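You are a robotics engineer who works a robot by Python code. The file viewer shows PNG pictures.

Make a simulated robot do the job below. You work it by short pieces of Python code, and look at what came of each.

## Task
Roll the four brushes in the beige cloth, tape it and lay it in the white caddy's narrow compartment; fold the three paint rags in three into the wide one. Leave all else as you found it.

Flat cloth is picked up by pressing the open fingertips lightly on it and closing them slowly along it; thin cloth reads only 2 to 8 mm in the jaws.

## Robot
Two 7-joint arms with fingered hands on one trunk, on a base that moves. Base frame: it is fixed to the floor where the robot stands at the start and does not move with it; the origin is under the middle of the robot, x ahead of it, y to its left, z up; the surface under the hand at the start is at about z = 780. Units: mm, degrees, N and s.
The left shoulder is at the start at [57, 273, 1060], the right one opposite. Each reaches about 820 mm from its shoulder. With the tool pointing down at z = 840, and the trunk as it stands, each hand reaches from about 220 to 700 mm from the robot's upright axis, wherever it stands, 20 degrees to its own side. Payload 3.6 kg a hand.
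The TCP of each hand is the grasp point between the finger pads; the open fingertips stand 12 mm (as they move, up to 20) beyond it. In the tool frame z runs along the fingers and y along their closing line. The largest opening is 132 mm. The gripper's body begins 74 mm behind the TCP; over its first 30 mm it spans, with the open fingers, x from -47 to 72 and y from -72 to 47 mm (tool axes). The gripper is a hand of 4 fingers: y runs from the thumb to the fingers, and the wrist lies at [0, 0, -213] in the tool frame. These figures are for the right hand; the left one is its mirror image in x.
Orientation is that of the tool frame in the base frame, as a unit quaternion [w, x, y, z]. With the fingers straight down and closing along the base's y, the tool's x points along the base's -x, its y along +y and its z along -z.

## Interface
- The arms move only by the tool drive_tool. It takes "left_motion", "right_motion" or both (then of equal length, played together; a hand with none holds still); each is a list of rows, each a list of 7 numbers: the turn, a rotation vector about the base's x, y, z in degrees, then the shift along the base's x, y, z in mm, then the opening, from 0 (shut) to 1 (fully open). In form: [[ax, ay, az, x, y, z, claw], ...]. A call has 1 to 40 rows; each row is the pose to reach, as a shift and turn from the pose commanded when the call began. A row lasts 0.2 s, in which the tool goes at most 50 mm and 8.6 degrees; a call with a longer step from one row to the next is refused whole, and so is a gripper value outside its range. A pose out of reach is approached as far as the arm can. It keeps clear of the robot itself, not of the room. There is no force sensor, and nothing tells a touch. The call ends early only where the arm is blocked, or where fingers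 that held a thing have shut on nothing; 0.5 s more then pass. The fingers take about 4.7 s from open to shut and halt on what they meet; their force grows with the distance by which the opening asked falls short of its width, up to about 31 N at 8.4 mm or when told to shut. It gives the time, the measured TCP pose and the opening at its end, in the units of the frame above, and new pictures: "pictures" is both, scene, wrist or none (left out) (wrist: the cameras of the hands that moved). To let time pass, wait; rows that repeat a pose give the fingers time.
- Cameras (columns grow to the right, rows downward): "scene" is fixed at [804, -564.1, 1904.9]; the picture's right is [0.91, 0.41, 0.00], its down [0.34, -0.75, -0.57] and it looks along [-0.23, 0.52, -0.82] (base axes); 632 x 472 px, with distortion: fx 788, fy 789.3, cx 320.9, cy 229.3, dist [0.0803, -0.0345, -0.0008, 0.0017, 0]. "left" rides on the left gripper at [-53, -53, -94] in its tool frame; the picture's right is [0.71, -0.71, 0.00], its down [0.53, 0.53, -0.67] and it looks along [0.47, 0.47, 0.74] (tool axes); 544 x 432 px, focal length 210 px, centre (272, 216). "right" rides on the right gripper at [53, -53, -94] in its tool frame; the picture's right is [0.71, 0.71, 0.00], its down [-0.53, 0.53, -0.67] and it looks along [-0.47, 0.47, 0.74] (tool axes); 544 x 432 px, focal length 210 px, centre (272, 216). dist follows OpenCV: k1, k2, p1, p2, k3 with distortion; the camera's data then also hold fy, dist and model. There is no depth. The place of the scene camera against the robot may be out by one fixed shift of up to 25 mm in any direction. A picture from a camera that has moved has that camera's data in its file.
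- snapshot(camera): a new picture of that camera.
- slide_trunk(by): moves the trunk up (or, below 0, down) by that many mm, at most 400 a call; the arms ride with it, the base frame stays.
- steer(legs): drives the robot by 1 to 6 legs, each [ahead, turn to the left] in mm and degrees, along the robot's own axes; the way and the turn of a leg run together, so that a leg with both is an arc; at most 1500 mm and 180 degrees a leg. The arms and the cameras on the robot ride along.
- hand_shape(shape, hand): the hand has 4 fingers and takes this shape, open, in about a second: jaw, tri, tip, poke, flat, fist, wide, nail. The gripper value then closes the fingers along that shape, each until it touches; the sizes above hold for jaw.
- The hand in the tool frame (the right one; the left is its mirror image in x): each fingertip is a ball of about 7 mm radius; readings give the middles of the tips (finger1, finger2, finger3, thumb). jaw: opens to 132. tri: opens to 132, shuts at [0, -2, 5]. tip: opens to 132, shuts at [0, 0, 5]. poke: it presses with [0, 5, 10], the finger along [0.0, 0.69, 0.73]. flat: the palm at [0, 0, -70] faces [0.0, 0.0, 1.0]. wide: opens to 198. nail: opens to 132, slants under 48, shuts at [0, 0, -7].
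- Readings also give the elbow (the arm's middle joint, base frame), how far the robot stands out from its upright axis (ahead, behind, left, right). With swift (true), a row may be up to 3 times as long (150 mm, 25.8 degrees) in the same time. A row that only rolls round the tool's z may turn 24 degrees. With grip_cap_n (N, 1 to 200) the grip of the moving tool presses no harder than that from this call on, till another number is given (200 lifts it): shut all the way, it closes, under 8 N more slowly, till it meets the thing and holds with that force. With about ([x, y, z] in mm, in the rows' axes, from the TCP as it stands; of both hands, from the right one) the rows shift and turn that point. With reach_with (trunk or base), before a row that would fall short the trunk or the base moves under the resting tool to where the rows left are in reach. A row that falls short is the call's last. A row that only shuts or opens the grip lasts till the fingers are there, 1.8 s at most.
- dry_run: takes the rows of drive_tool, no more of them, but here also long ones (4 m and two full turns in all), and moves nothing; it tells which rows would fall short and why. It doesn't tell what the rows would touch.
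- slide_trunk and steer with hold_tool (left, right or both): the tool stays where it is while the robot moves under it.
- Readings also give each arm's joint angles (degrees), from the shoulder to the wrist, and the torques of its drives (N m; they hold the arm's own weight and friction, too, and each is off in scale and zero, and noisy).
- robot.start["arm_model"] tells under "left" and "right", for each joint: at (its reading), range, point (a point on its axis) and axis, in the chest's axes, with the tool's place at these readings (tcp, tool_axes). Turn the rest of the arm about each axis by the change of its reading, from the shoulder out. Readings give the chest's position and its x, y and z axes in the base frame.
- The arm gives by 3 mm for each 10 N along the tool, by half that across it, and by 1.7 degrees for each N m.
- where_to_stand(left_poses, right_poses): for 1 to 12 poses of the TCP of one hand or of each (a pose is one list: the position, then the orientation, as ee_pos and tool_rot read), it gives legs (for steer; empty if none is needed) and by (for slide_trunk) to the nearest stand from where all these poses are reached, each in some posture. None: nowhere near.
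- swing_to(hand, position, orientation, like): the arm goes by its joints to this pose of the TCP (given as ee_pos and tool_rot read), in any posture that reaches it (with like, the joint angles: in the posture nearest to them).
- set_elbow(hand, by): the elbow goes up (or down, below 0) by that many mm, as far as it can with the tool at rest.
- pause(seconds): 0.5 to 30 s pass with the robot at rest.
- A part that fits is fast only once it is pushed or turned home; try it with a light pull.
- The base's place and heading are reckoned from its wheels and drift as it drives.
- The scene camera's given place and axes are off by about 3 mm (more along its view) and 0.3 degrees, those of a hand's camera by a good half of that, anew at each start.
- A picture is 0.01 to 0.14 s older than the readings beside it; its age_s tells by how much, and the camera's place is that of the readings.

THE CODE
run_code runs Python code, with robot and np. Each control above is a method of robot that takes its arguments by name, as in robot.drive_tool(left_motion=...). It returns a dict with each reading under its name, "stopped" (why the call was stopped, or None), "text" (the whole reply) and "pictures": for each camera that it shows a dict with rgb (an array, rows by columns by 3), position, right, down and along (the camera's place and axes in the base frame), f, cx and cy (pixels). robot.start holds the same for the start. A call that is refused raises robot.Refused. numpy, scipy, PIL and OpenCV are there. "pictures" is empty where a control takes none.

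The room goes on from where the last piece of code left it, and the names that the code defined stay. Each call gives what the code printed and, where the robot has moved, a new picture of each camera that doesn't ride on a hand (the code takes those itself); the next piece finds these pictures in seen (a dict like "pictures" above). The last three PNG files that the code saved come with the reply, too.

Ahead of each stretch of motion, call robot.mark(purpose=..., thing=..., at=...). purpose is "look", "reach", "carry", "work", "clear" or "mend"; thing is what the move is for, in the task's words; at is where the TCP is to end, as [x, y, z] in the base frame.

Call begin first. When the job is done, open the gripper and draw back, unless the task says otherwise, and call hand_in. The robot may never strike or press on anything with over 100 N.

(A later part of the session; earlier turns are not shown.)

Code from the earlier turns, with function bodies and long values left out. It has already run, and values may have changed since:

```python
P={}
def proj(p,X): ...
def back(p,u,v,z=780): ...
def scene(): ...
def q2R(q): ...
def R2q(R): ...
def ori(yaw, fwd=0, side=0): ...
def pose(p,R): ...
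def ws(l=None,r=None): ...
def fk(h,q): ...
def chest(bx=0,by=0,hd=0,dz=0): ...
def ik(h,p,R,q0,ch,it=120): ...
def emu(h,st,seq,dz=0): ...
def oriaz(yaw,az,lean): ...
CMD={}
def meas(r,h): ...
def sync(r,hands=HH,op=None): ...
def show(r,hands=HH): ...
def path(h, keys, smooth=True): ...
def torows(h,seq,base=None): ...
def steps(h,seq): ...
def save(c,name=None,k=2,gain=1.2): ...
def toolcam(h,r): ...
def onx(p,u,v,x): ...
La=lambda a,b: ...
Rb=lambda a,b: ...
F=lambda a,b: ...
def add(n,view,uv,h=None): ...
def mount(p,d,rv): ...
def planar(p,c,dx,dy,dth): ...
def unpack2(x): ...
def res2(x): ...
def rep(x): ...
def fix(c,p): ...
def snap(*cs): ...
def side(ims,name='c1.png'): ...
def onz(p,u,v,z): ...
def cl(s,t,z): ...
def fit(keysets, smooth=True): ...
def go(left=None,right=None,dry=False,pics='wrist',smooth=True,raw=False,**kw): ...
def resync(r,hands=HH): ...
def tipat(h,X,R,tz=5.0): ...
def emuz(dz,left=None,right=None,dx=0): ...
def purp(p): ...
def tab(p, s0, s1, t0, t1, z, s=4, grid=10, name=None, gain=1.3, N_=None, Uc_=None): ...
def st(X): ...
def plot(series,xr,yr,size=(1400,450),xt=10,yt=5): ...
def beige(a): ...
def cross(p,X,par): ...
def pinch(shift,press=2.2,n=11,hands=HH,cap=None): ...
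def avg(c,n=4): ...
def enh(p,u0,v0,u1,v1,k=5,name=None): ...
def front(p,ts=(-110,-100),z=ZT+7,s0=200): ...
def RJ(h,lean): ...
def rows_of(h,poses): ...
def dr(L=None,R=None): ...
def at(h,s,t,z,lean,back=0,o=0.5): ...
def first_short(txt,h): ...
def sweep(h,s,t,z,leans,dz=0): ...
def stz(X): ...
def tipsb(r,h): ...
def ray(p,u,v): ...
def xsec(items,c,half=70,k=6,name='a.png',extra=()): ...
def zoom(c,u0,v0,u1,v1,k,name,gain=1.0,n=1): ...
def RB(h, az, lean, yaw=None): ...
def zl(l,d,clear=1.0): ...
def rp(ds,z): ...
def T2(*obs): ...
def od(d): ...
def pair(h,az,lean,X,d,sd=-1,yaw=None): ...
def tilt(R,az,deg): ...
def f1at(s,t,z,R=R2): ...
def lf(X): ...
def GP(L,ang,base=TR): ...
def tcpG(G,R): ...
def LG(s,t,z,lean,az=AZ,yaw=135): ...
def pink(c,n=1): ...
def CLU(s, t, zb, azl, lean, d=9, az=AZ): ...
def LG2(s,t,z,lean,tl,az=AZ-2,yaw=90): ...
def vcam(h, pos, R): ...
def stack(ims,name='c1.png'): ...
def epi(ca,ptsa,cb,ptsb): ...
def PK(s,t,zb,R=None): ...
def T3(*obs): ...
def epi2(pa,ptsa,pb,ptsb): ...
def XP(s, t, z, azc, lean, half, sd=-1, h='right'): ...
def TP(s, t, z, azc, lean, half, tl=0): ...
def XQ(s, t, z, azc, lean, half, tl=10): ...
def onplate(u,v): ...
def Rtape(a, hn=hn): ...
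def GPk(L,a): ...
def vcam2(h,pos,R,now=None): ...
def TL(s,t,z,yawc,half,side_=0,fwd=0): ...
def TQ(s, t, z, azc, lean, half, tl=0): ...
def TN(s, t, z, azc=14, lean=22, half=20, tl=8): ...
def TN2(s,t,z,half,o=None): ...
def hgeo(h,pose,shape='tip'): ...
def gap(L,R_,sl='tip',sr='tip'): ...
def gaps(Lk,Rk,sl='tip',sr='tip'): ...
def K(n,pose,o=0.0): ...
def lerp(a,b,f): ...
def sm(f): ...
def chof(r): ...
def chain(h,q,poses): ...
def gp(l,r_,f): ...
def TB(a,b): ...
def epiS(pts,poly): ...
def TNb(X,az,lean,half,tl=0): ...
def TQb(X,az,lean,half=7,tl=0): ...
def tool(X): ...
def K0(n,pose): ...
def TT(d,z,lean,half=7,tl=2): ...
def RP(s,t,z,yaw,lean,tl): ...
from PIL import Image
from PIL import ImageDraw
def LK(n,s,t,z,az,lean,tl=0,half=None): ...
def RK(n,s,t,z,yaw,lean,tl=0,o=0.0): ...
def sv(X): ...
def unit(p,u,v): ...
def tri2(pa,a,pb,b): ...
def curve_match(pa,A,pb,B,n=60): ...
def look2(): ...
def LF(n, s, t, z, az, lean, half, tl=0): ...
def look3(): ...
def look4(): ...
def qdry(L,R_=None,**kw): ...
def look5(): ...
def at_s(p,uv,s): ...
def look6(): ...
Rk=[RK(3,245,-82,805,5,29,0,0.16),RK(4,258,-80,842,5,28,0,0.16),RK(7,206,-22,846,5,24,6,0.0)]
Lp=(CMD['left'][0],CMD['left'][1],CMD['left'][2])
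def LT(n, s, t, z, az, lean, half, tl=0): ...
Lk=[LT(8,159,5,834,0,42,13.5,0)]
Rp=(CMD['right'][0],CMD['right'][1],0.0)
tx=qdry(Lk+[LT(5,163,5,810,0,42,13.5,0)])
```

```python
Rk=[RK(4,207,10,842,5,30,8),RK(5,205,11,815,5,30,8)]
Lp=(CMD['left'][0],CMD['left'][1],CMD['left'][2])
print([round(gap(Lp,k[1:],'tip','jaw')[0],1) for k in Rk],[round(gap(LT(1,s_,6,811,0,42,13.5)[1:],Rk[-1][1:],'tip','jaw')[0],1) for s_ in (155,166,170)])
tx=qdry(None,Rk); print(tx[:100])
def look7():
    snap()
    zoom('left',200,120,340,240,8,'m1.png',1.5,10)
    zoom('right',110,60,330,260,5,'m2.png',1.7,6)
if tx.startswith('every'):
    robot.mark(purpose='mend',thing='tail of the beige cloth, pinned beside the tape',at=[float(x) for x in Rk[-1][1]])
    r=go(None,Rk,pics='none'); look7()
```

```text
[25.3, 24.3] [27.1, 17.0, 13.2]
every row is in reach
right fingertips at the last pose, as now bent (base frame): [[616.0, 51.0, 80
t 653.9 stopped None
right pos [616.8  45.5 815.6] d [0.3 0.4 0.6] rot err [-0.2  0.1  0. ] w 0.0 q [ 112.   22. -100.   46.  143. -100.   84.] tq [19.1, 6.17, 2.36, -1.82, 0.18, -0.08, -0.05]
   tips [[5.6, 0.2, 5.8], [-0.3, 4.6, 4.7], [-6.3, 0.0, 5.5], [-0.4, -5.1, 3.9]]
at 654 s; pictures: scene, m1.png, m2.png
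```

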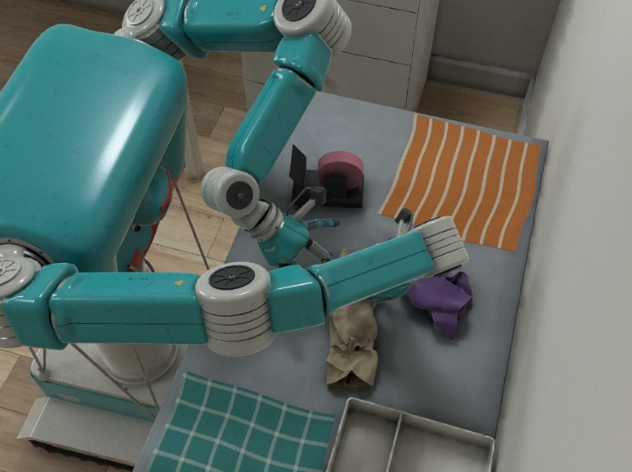

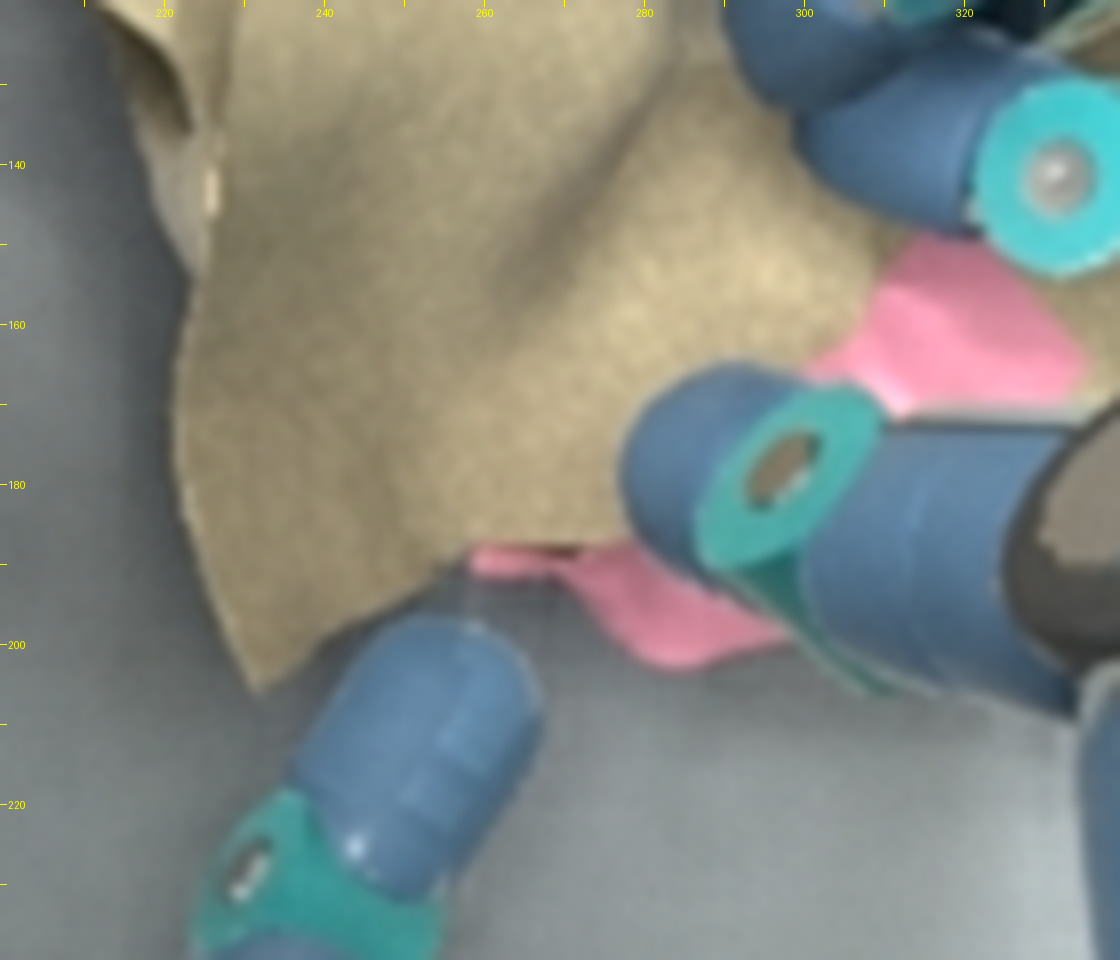

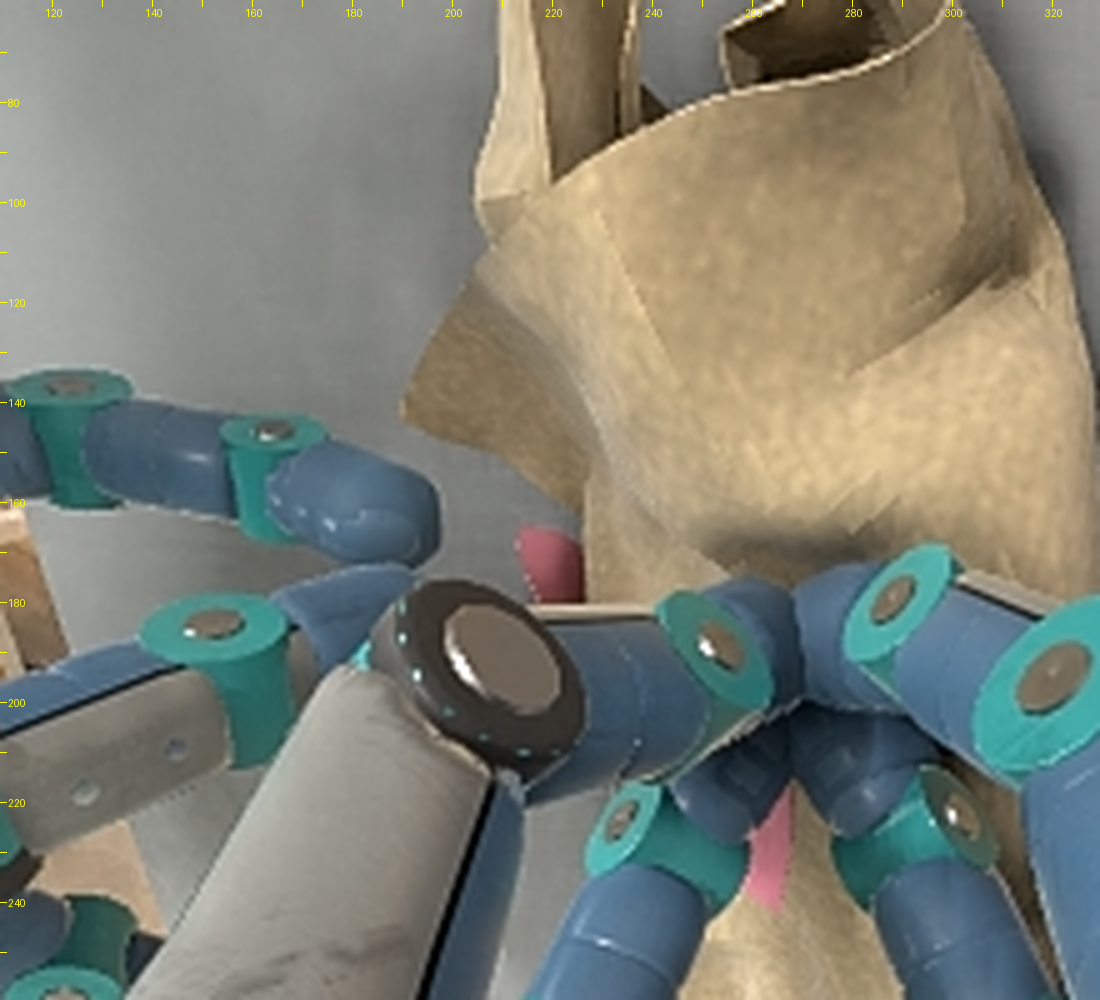

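```python
for nm,a,b in (('tip',(259,190),(212.5,166)),('corner',(232,206),(189.5,142))):
    X,e,k=tri2(P['left'],a,P['right'],b); print(nm,sv(X),round(e,1))
X,e,k=tri2(P['left'],(252,208),P['right'],(185,161)); print('f2 seen',sv(X),round(e,1)); pL,RL,_=CMD['left']; print('f2',sv(pL+RL.apply([0,14.4,4.9])))
for uv in ((259,190),(270,190),(265,187.5),(278,187.5),(284,202)): print(uv,[sv(back(P['left'],*uv,z))[:2] for z in (798,803,808,813)])
for uv in ((212.5,166),(222,166),(226,175),(215,178)): print('R',uv,[sv(back(P['right'],*uv,z))[:2] for z in (798,803,808,813)])
```

```text
tip (152.8, 8.9, 806.0) 1.7
corner (133.8, 19.2, 807.0) 3.1
f2 seen (138.8, 10.8, 816.6) 2.1
f2 (138.5, 5.0, 815.0)
(259, 190) [(154.9, 4.8), (153.7, 6.8), (152.6, 8.8), (151.4, 10.8)]
(270, 190) [(160.0, -2.3), (158.6, -0.1), (157.3, 2.2), (155.9, 4.4)]
(265, 187.5) [(159.1, 2.0), (157.7, 4.1), (156.4, 6.2), (155.1, 8.3)]
(278, 187.5) [(165.3, -6.6), (163.7, -4.2), (162.2, -1.8), (160.6, 0.6)]
(284, 202) [(159.7, -17.4), (158.3, -14.6), (157.0, -11.8), (155.6, -9.0)]
R (212.5, 166) [(145.4, 4.5), (150.1, 7.9), (154.8, 11.2), (159.6, 14.5)]
R (222, 166) [(154.3, 7.7), (158.7, 10.9), (163.0, 14.1), (167.3, 17.3)]
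R (226, 175) [(158.0, 2.0), (162.2, 5.5), (166.3, 8.9), (170.5, 12.4)]
R (215, 178) [(147.5, -4.6), (152.1, -0.8), (156.8, 3.0), (161.4, 6.7)]
at 654 s; pictures: none, as the robot has not moved
```

```python
def over(c,u0,v0,u1,v1,k,name,pts,gain=1.5):
    zoom(c,u0,v0,u1,v1,k,name,gain,6); im=Image.open(name).convert('RGB'); d=ImageDraw.Draw(im)
    for X,rad,col in pts:
        q=np.ravel(proj(P[c],X)); dist=np.dot(X-P[c]['position'],P[c]['along']); rr=rad*P[c]['f']/dist*k
        x,y=(q[0]-u0+.5)*k,(q[1]-v0+.5)*k; d.ellipse([x-rr,y-rr,x+rr,y+rr],outline=col); d.ellipse([x-2,y-2,x+2,y+2],fill=col)
    im.save(name)
pm=np.array(r['left_ee_pos']) if 'left_ee_pos' in r else pL
pts=[(pm+RL.apply([0,14.4,4.9]),7,'red'),(pm+RL.apply([-.5,-12.9,5.6]),7,'yellow')]
over('left',220,150,320,240,10,'m1.png',pts); over('right',140,130,240,210,10,'m2.png',pts)
```

```text
at 654 s; pictures: m1.png, m2.png
```

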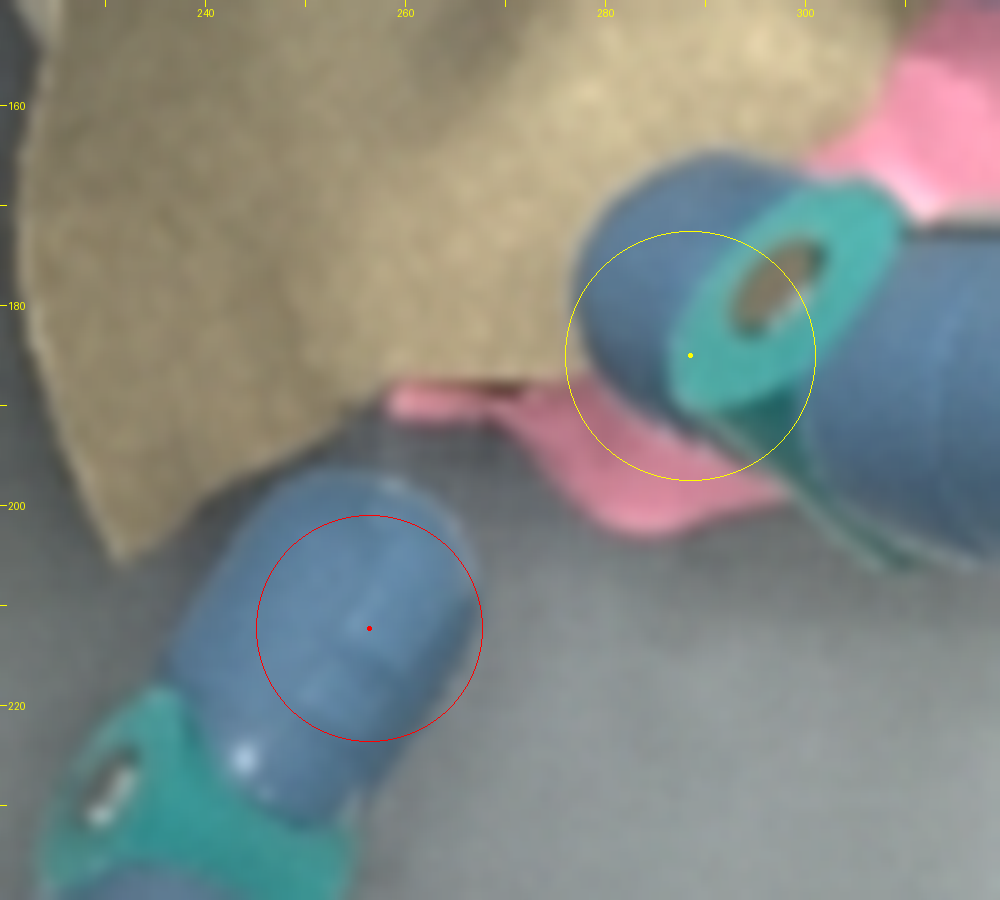

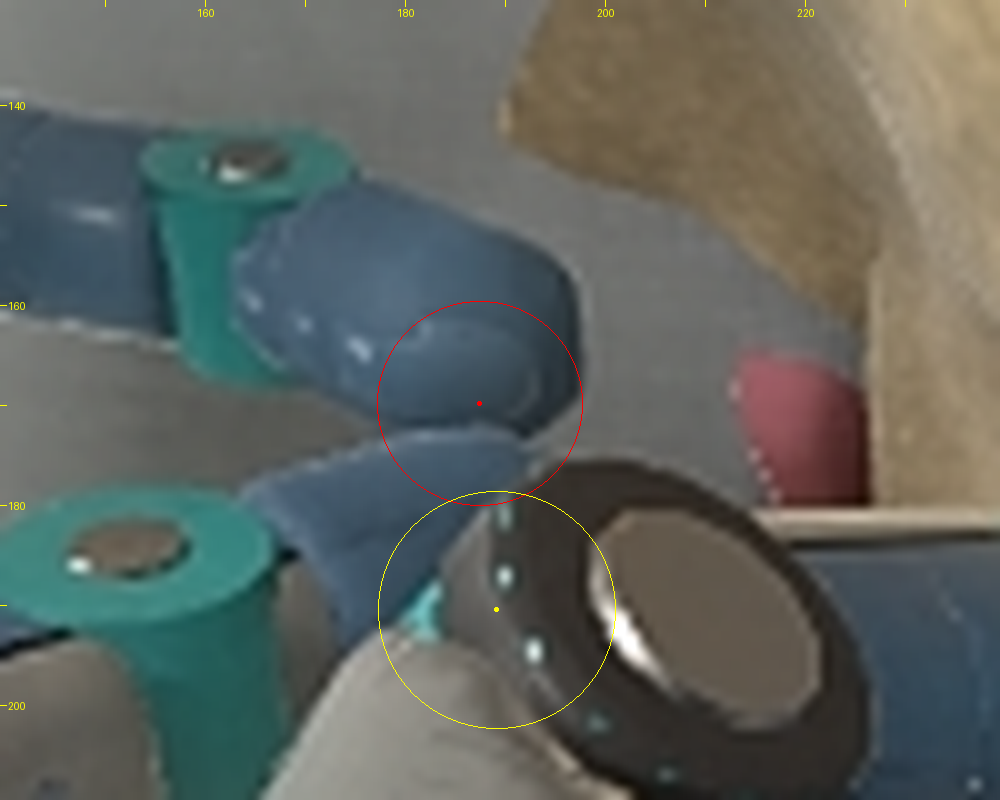

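```python
Lk=[LT(4,155,2.5,817,0,42,13.5,0),LT(4,160,2.5,811,0,42,13.5,0)]
Rk=[RK(4,205,11,813.8,5,30,8),RK(4,205,11,813.8,5,30,8)]
tx=qdry(Lk,Rk); print(tx[:50])
if tx.startswith('every'):
    robot.mark(purpose='mend',thing='tape hooked round the hem',at=[float(x) for x in Lk[-1][1]])
    r=go(Lk,Rk,pics='none'); look7()
```

```text
every row is in reach
left fingertips at the last 
t 656.0 stopped None
left pos [560.   30.6 805.2] d [ 0.2  0.4 -0.1] rot err [ 0.1  0.2 -0. ] w 12.1 q [ 121.   21.  -92.  111. -116.   82.  118.] tq [11.31, 5.34, 4.11, -1.42, -0.23, 0.19, 0.08]
   tips [[-96.1, -0.7, -8.9], [-0.2, 13.6, 5.9], [95.2, 0.2, -8.3], [-0.5, -12.9, 5.6]]
right pos [616.8  45.5 814.6] d [0.3 0.4 0.8] rot err [-0.2  0.1  0. ] w 0.0 q [ 112.   22. -100.   47.  143. -100.   84.] tq [19.66, 6.59, 2.22, -1.63, 0.26, -0.11, 0.02]
   tips [[6.1, 0.3, 7.3], [0.5, 4.8, 6.5], [-6.2, 0.4, 5.2], [0.0, -4.7, 6.1]]
at 656 s; pictures: scene, m1.png, m2.png
```

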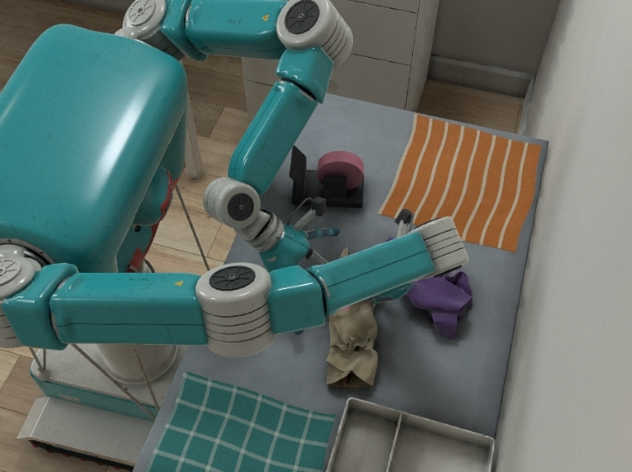

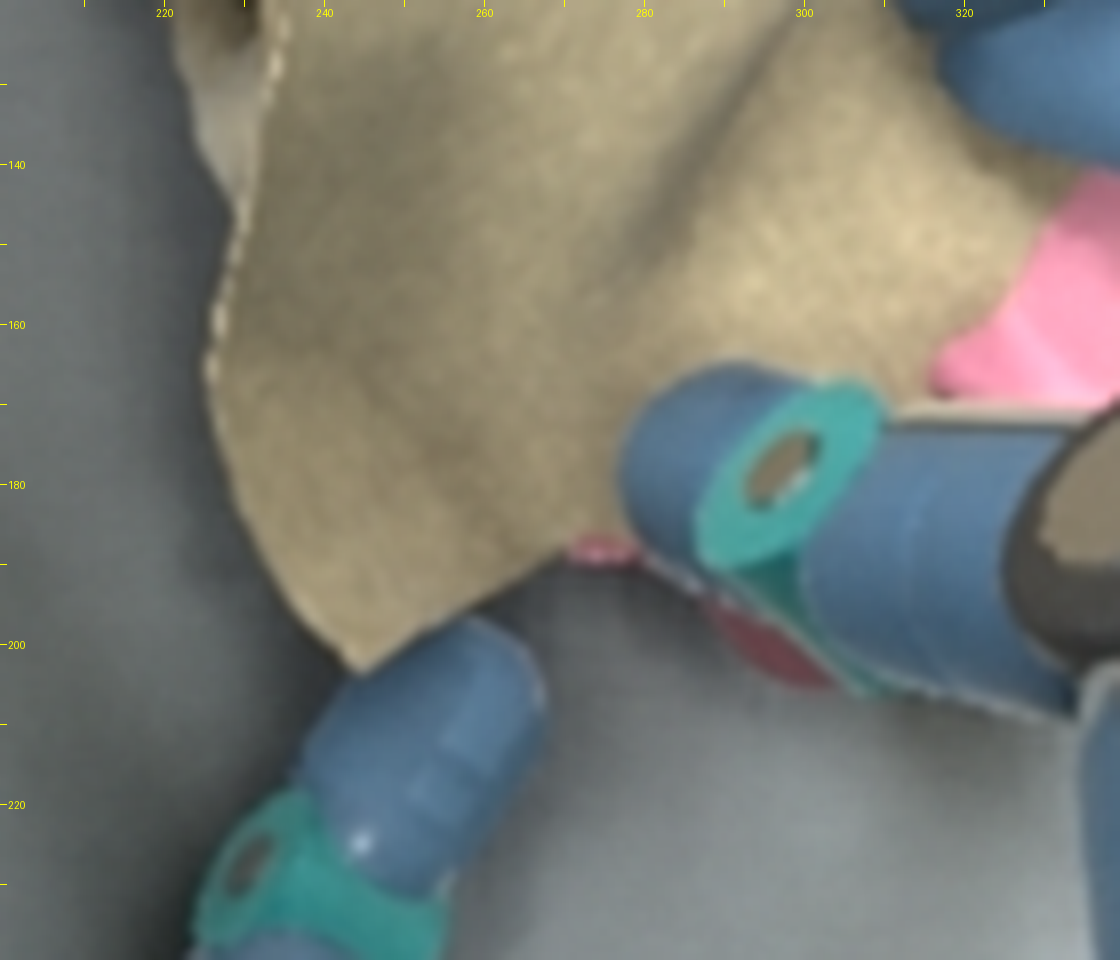

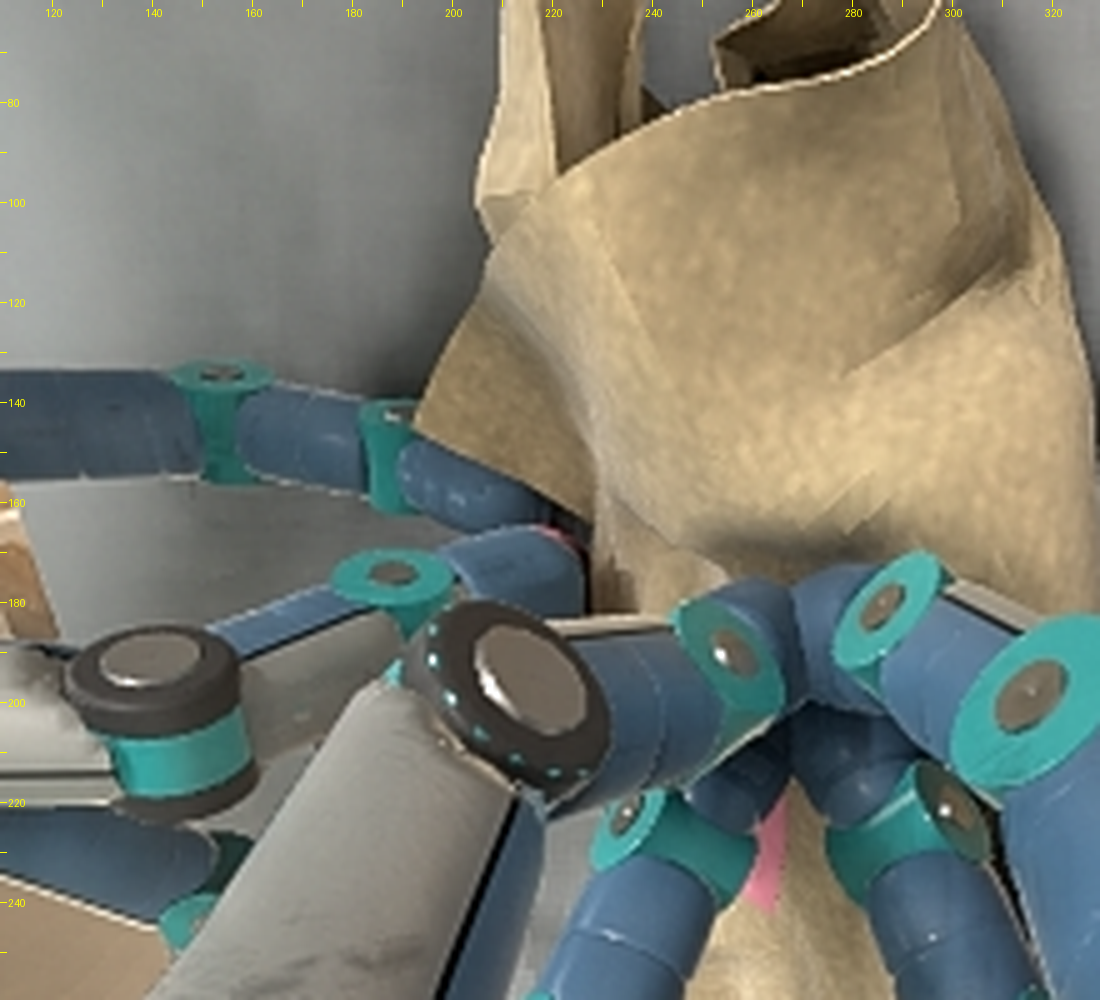

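```python
print(np.round(np.ravel(proj(P['left'],np.array([*cl(152.8,8.9,0)[:2],806.]))),1))
p,R,o=LT(1,160.5,2,810,0,42,7,0)[1:]
p=p+R.apply([0,-1.5,0])*0
Lk=[(4,p,R,0.0),(3,p,R,0.0)]
robot.mark(purpose='mend',thing='tape hooked round the hem',at=[float(x) for x in p])
r=go(Lk,None,pics='none'); look7()
```

```text
[270.9 190.2]
t 658.9 stopped None
left pos [565.5  30.7 808.2] d [ 0.4  0.4 -0.5] rot err [ 0.1  0.1 -0. ] w 0.0 q [ 121.   21.  -92.  110. -115.   82.  117.] tq [12.01, 5.0, 4.42, -1.68, -0.24, 0.2, 0.16]
   tips [[-76.9, 0.3, 2.6], [-0.1, 1.6, 7.9], [80.7, -0.2, 2.1], [0.7, -4.9, 6.7]]
at 659 s; pictures: scene, m1.png, m2.png
```

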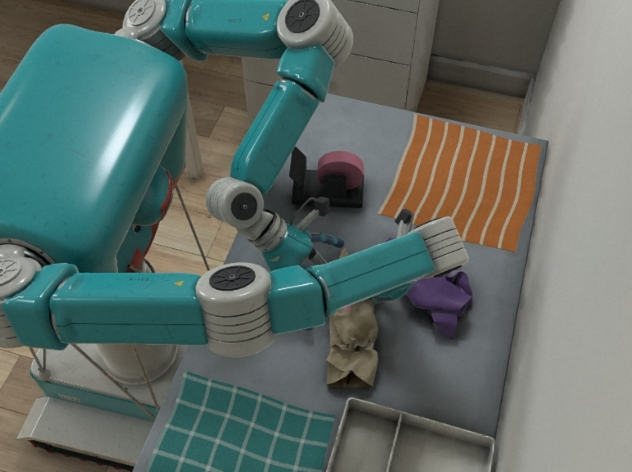

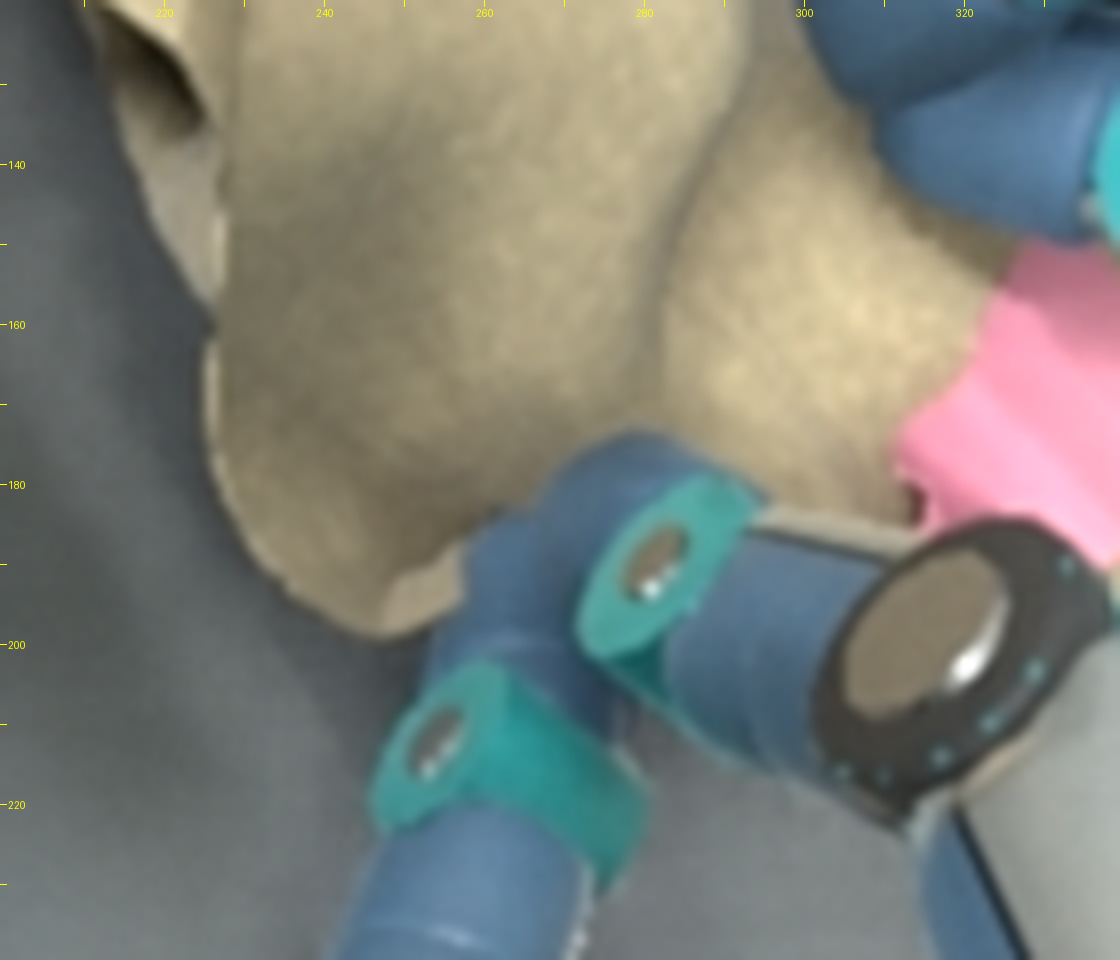

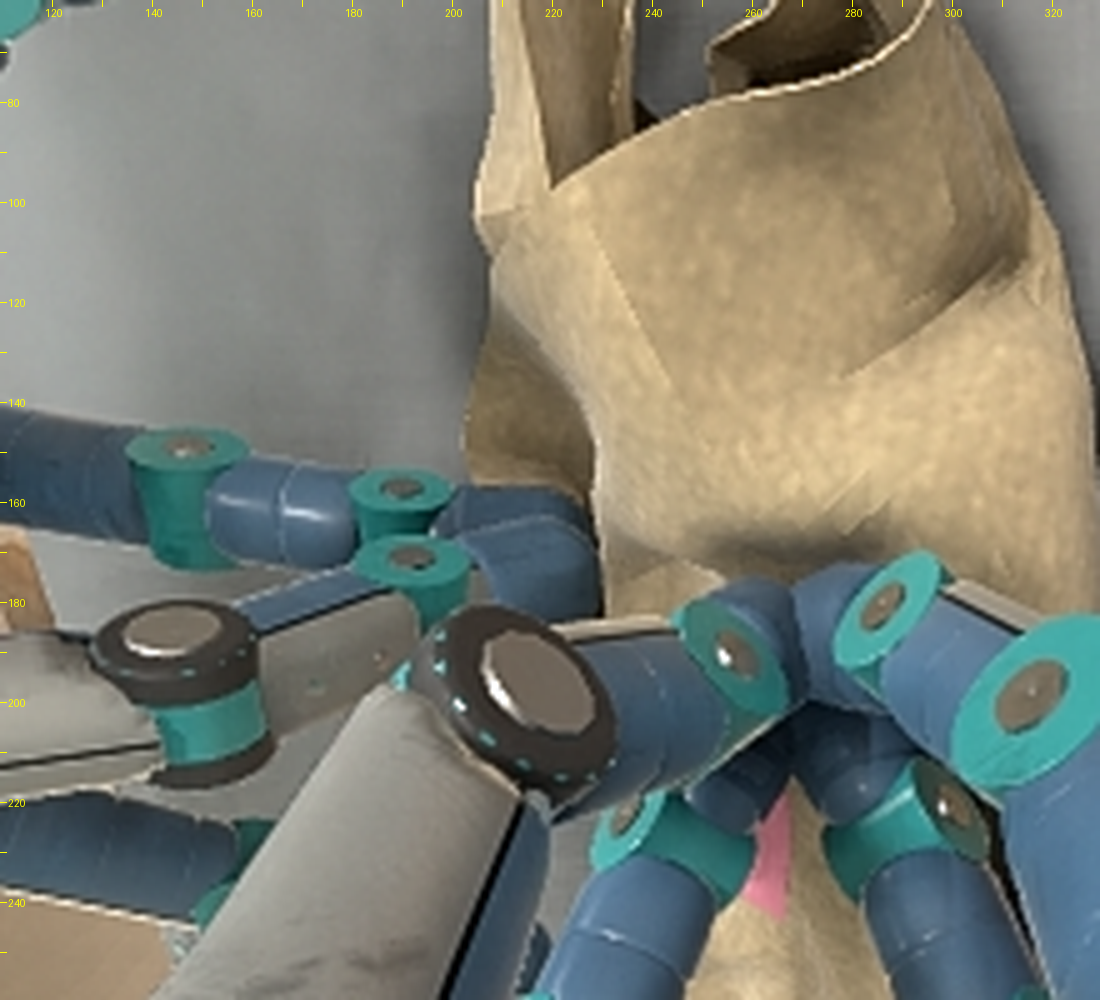

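```python
Lk=[LT(6,143,-3,816,0,42,7,0)]
robot.mark(purpose='mend',thing='tape hooked round the hem',at=[float(x) for x in Lk[-1][1]])
r=go(Lk,None,pics='none'); snap()
zoom('left',210,110,370,240,7,'m1.png',1.5,10)
zoom('right',110,60,330,260,5,'m2.png',1.7,6)
```

```text
t 660.6 stopped None
left pos [549.3  23.5 814.7] d [1.  0.2 0. ] rot err [ 0.1  0.1 -0. ] w 0.0 q [ 122.   20.  -91.  112. -114.   84.  119.] tq [11.98, 4.53, 4.38, -1.63, -0.25, 0.2, 0.13]
   tips [[-92.0, 0.7, -6.9], [-0.4, 5.8, 6.5], [91.7, -0.1, -5.3], [0.3, -4.3, 5.3]]
at 661 s; pictures: scene, m1.png, m2.png
```

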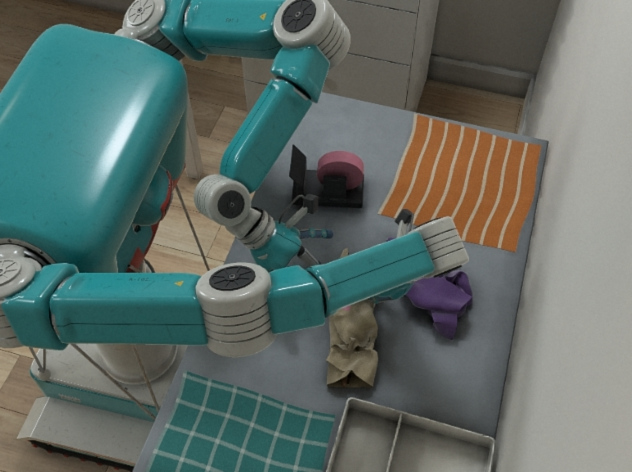

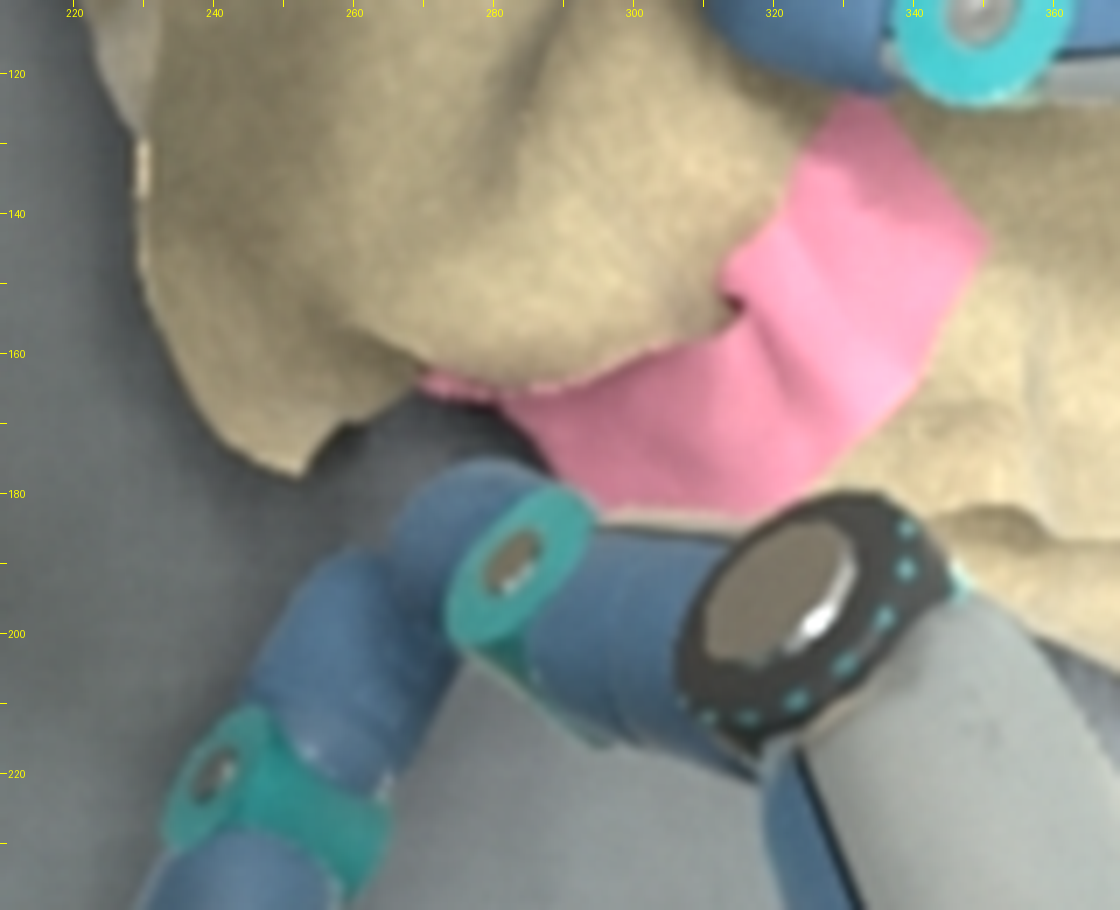

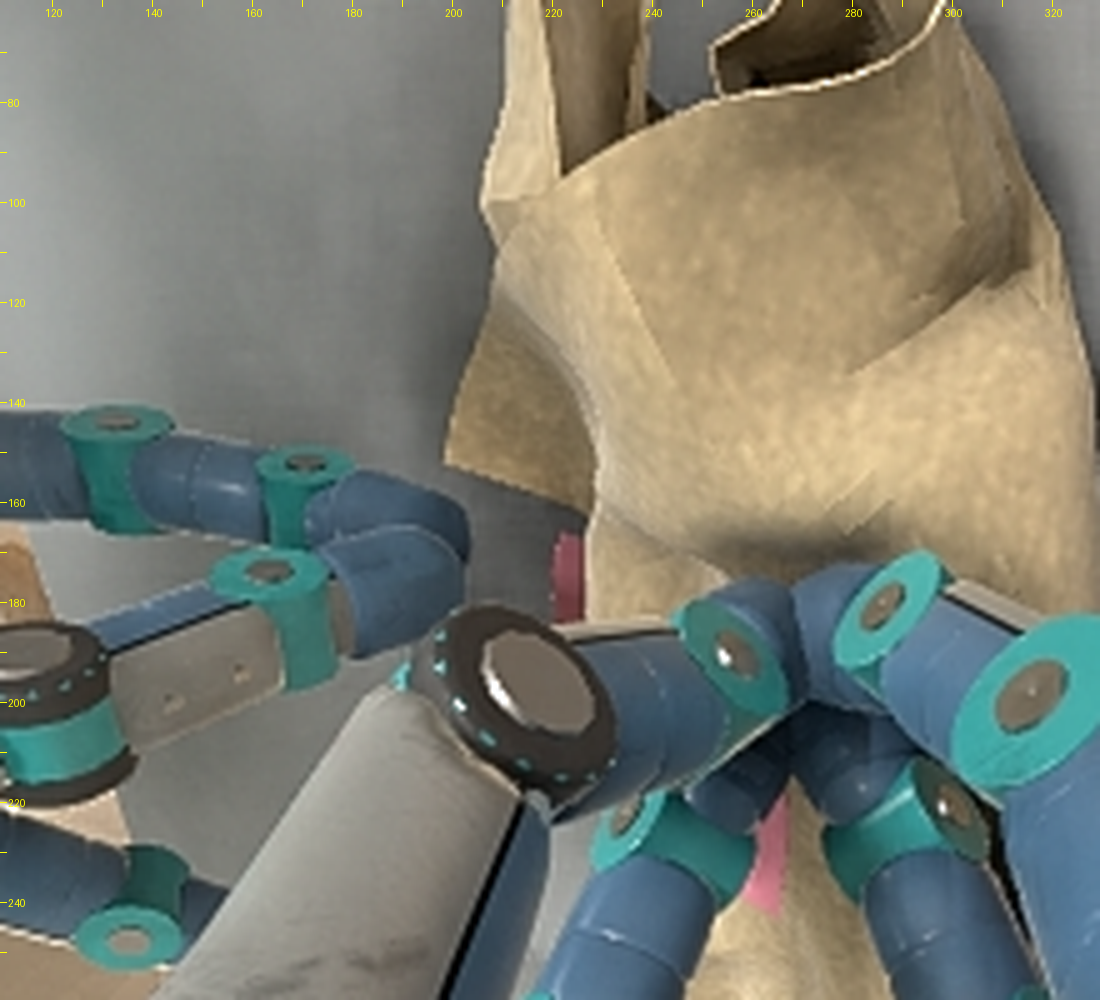

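```python
for nm,a,b in (('corner',(252,177),(198,152)),('side',(232,152),(207,122)),('side2',(230,130),(208,110))):
    X,e,k=tri2(P['left'],a,P['right'],b); print(nm,sv(X),round(e,1))
curve_match(P['right'],[(200,140),(204,128),(209,116),(220,98)],P['left'],[(252,177),(241,172),(233,158),(229,142),(230,128),(232,110),(236,80)])
def LN(n,s,t,z,az,lean,half,tl=0):
    p,R,o=TQ(s,t,z,az,lean,max(half,7),tl)
    X=cl(s,t,z); X=np.array([X[0],X[1],z],float)
    return (n,X-R.apply([0,0,5]),R,o if half>7 else 0.0)
def disp_clear(pose,shape='tip',h='left'):
    g=hgeo(h,pose,shape); S=np.array([stz(x) for x in g[0]],float); rad=np.broadcast_to(np.array(g[1],float),len(S))
    lo=np.array([45,150,780.]); hi=np.array([165,230,880.])
    d=np.linalg.norm(np.maximum(0,np.maximum(lo-S,S-hi)),axis=1)-rad
    return round(d.min(),1), round((S[:,2]-rad).min()-783.5,1)
Rk=[RK(3,210,5,838,5,28,12),RK(5,210,-50,836,5,25,22),RK(3,207,-54,815,5,25,24)]
for az in (-45,-60):
    Lk=[LN(9,128,45,826,az,52,16),LN(5,150,19,808,az,52,15),LN(3,150,19,808,az,52,7),LN(5,160,26,850,az,50,7),LN(5,195,30,866,az,46,7),LN(5,232,28,850,az,42,7)]
    print(az,qdry(Lk,Rk+[(21,)+Rk[-1][1:]])[:120],[disp_clear(k[1:]) for k in Lk],[round(gap(k[1:],Rk[-1][1:],'tip','jaw')[0]) for k in Lk])
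```

```text
corner (141.9, 15.1, 807.0) 2.4
side (146.7, 32.9, 802.3) 6.0
side2 (153.4, 41.4, 807.8) 6.9
(200, 140) (142.7, 24.2, 805.0) 0.1 [237. 165.]
(204, 128) (148.3, 33.5, 806.5) 0.0 [230. 145.]
(209, 116) (162.3, 45.0, 816.5) 0.1 [233. 102.]
(220, 98) (170.1, 52.1, 816.5) 5.7 [236.  81.]
-45 every row is in reach
left fingertips at the last pose, as now bent (base frame): [[694.0, 141.0, 857.0], [639.0, 67.0,  [(np.float64(-3.8), np.float64(21.0)), (np.float64(3.8), np.float64(3.6)), (np.float64(3.8), np.float64(8.2)), (np.float64(29.5), np.float64(51.2)), (np.float64(45.7), np.float64(69.2)), (np.float64(43.0), np.float64(54.6))] [89, 58, 63, 61, 45, 13]
-60 every row is in reach
left fingertips at the last pose, as now bent (base frame): [[712.0, 125.0, 857.0], [640.0, 67.0,  [(np.float64(-15.7), np.float64(21.0)), (np.float64(-10.9), np.float64(3.6)), (np.float64(-10.9), np.float64(8.2)), (np.float64(18.8), np.float64(51.2)), (np.float64(35.0), np.float64(69.2)), (np.float64(37.7), np.float64(54.6))] [89, 58, 63, 61, 45, 22]
at 661 s; pictures: scene
```

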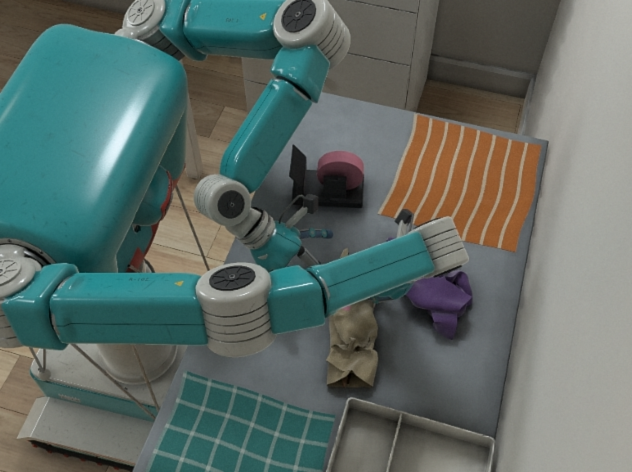

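```python
Lk=[LF(7,122,29,797,-16,48,15),LF(5,150,22,795,-18,48,14),LF(4,153,21.5,801,-18,48,7),LF(2,153,21.5,801,-18,48,7)]
Rk=[RK(3,210,5,838,5,28,12),RK(6,210,-50,836,5,25,22),RK(4,207,-54,815,5,25,24),RK(5,207,-54,815,5,25,24)]
print([disp_clear(k[1:]) for k in Lk])
tx=qdry(Lk,Rk); print(tx[:50])
if tx.startswith('every'):
    robot.mark(purpose='mend',thing='loose corner of the beige cloth, to turn up the hem',at=[float(x) for x in Lk[-1][1]])
    r=go(Lk,Rk,pics='none'); snap()
    zoom('left',200,110,400,260,6,'m1.png',1.5,6)
    zoom('right',110,0,330,220,5,'m2.png',1.7,6)
```

```text
[(np.float64(23.1), np.float64(5.6)), (np.float64(33.6), np.float64(3.4)), (np.float64(35.4), np.float64(8.1)), (np.float64(35.4), np.float64(8.1))]
every row is in reach
left fingertips at the last 
t 665.2 stopped None
left pos [565.7  49.1 808.4] d [ 0.7 -0.4 -0.8] rot err [ 0.1  0.1 -0.4] w 11.7 q [ 120.   31.  -97.  123. -132.   71.  111.] tq [11.86, 4.17, 4.38, -1.58, -0.3, 0.16, 0.15]
   tips [[-77.4, -0.2, 2.6], [-0.5, 5.1, 1.0], [76.3, 0.5, 3.7], [0.2, -6.8, 1.9]]
right pos [625.7 -19.1 816. ] d [-0.   0.2  1. ] rot err [0.1 0.  0. ] w 0.0 q [107.  45. -96.  70. 144. -85.  77.] tq [18.89, 5.57, 3.55, -1.19, 0.35, -0.09, 0.05]
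   tips [[6.1, 0.3, 7.3], [-0.1, 4.4, 6.1], [-6.2, 0.4, 5.2], [0.9, -4.3, 5.1]]
at 665 s; pictures: scene, m1.png, m2.png
```

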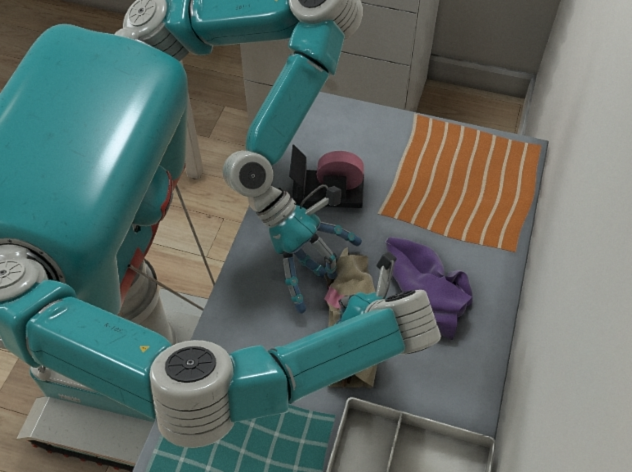

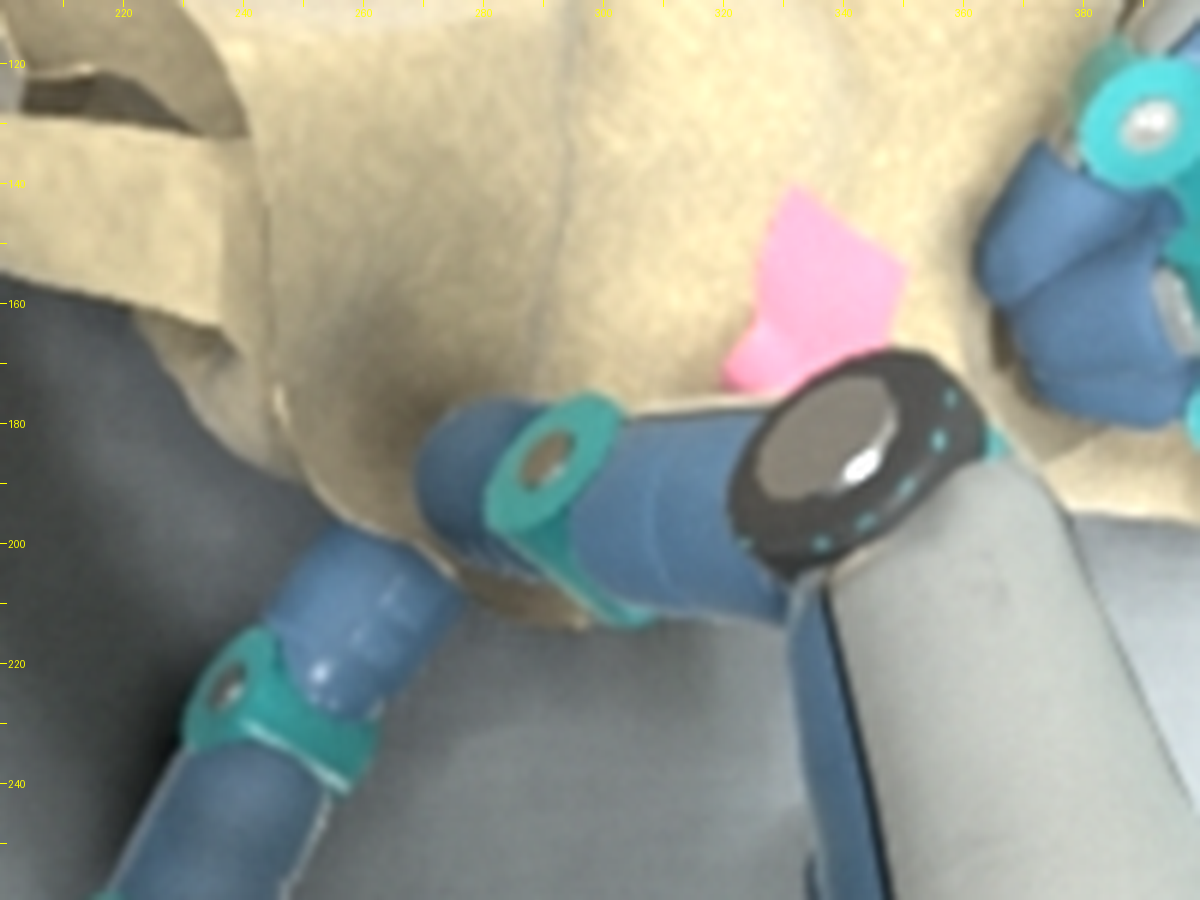

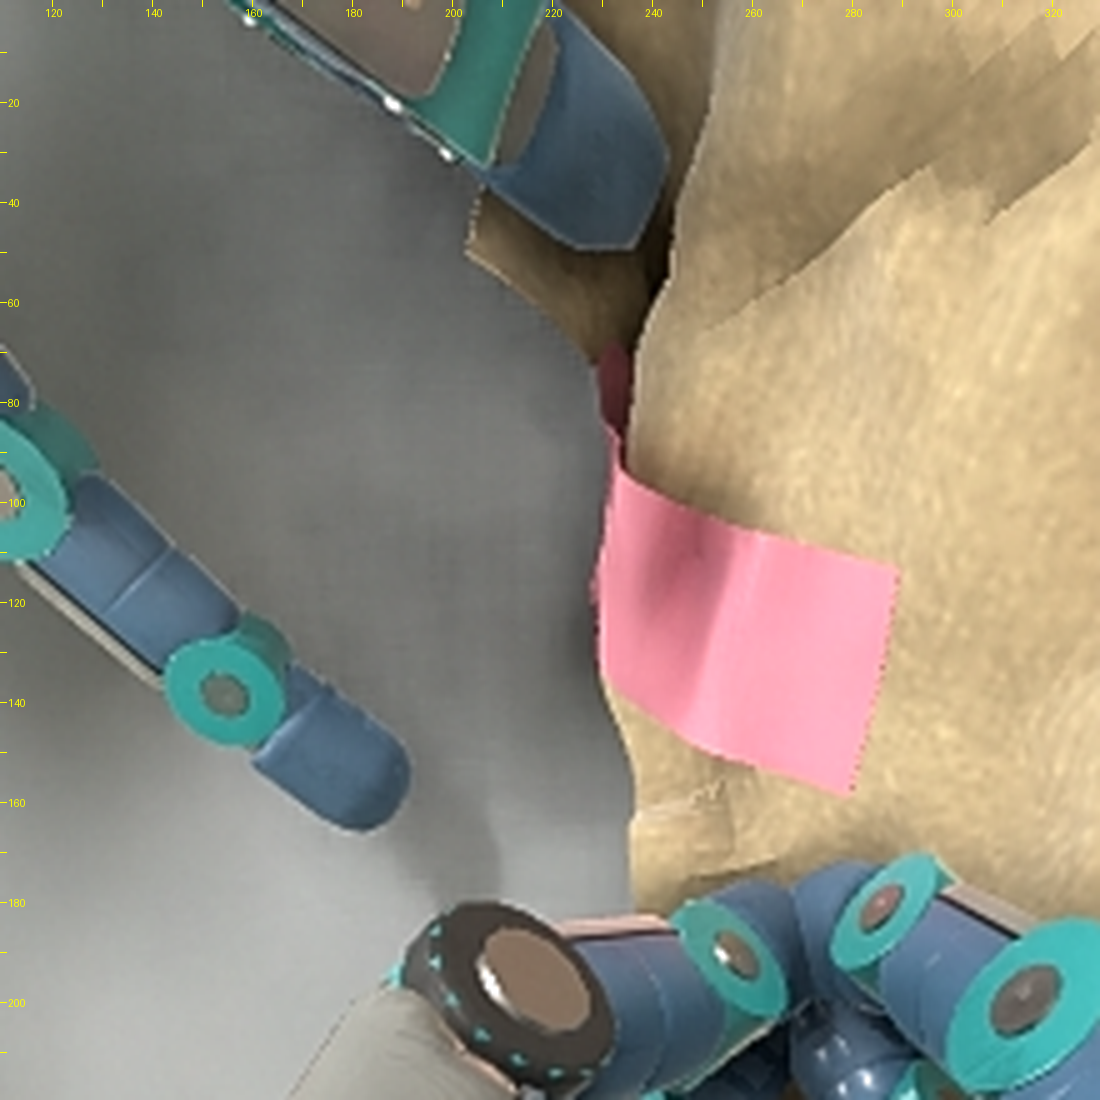

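```python
Lk=[LN(7,158,30,838,-18,48,7),LN(6,182,30,860,-18,44,7)]
print([round(gap(k[1:],(CMD['right'][0],CMD['right'][1],0.0),'tip','jaw')[0]) for k in Lk])
robot.mark(purpose='mend',thing='loose corner of the beige cloth, to turn up the hem',at=[float(x) for x in Lk[-1][1]])
r=go(Lk,None,pics='none'); snap()
zoom('left',200,110,400,290,6,'m1.png',1.5,6)
zoom('right',110,0,330,220,5,'m2.png',1.7,6)
zoom('scene',305,250,375,330,12,'m3.png',1.5,8)
```

```text
[49, 24]
t 668.4 stopped None
left pos [588.8  62.3 863.3] d [ 0.7  0.2 -0.3] rot err [-0.1  0.3 -0.3] w 11.7 q [ 124.   38.  -93.  117. -116.   65.   96.] tq [11.54, 3.16, 4.42, -2.28, -0.4, 0.04, 0.2]
   tips [[-74.9, 0.9, 4.4], [-0.5, 5.1, 1.0], [74.9, -0.1, 3.5], [0.2, -6.8, 1.9]]
at 668 s; pictures: scene, m1.png, m2.png, m3.png
```

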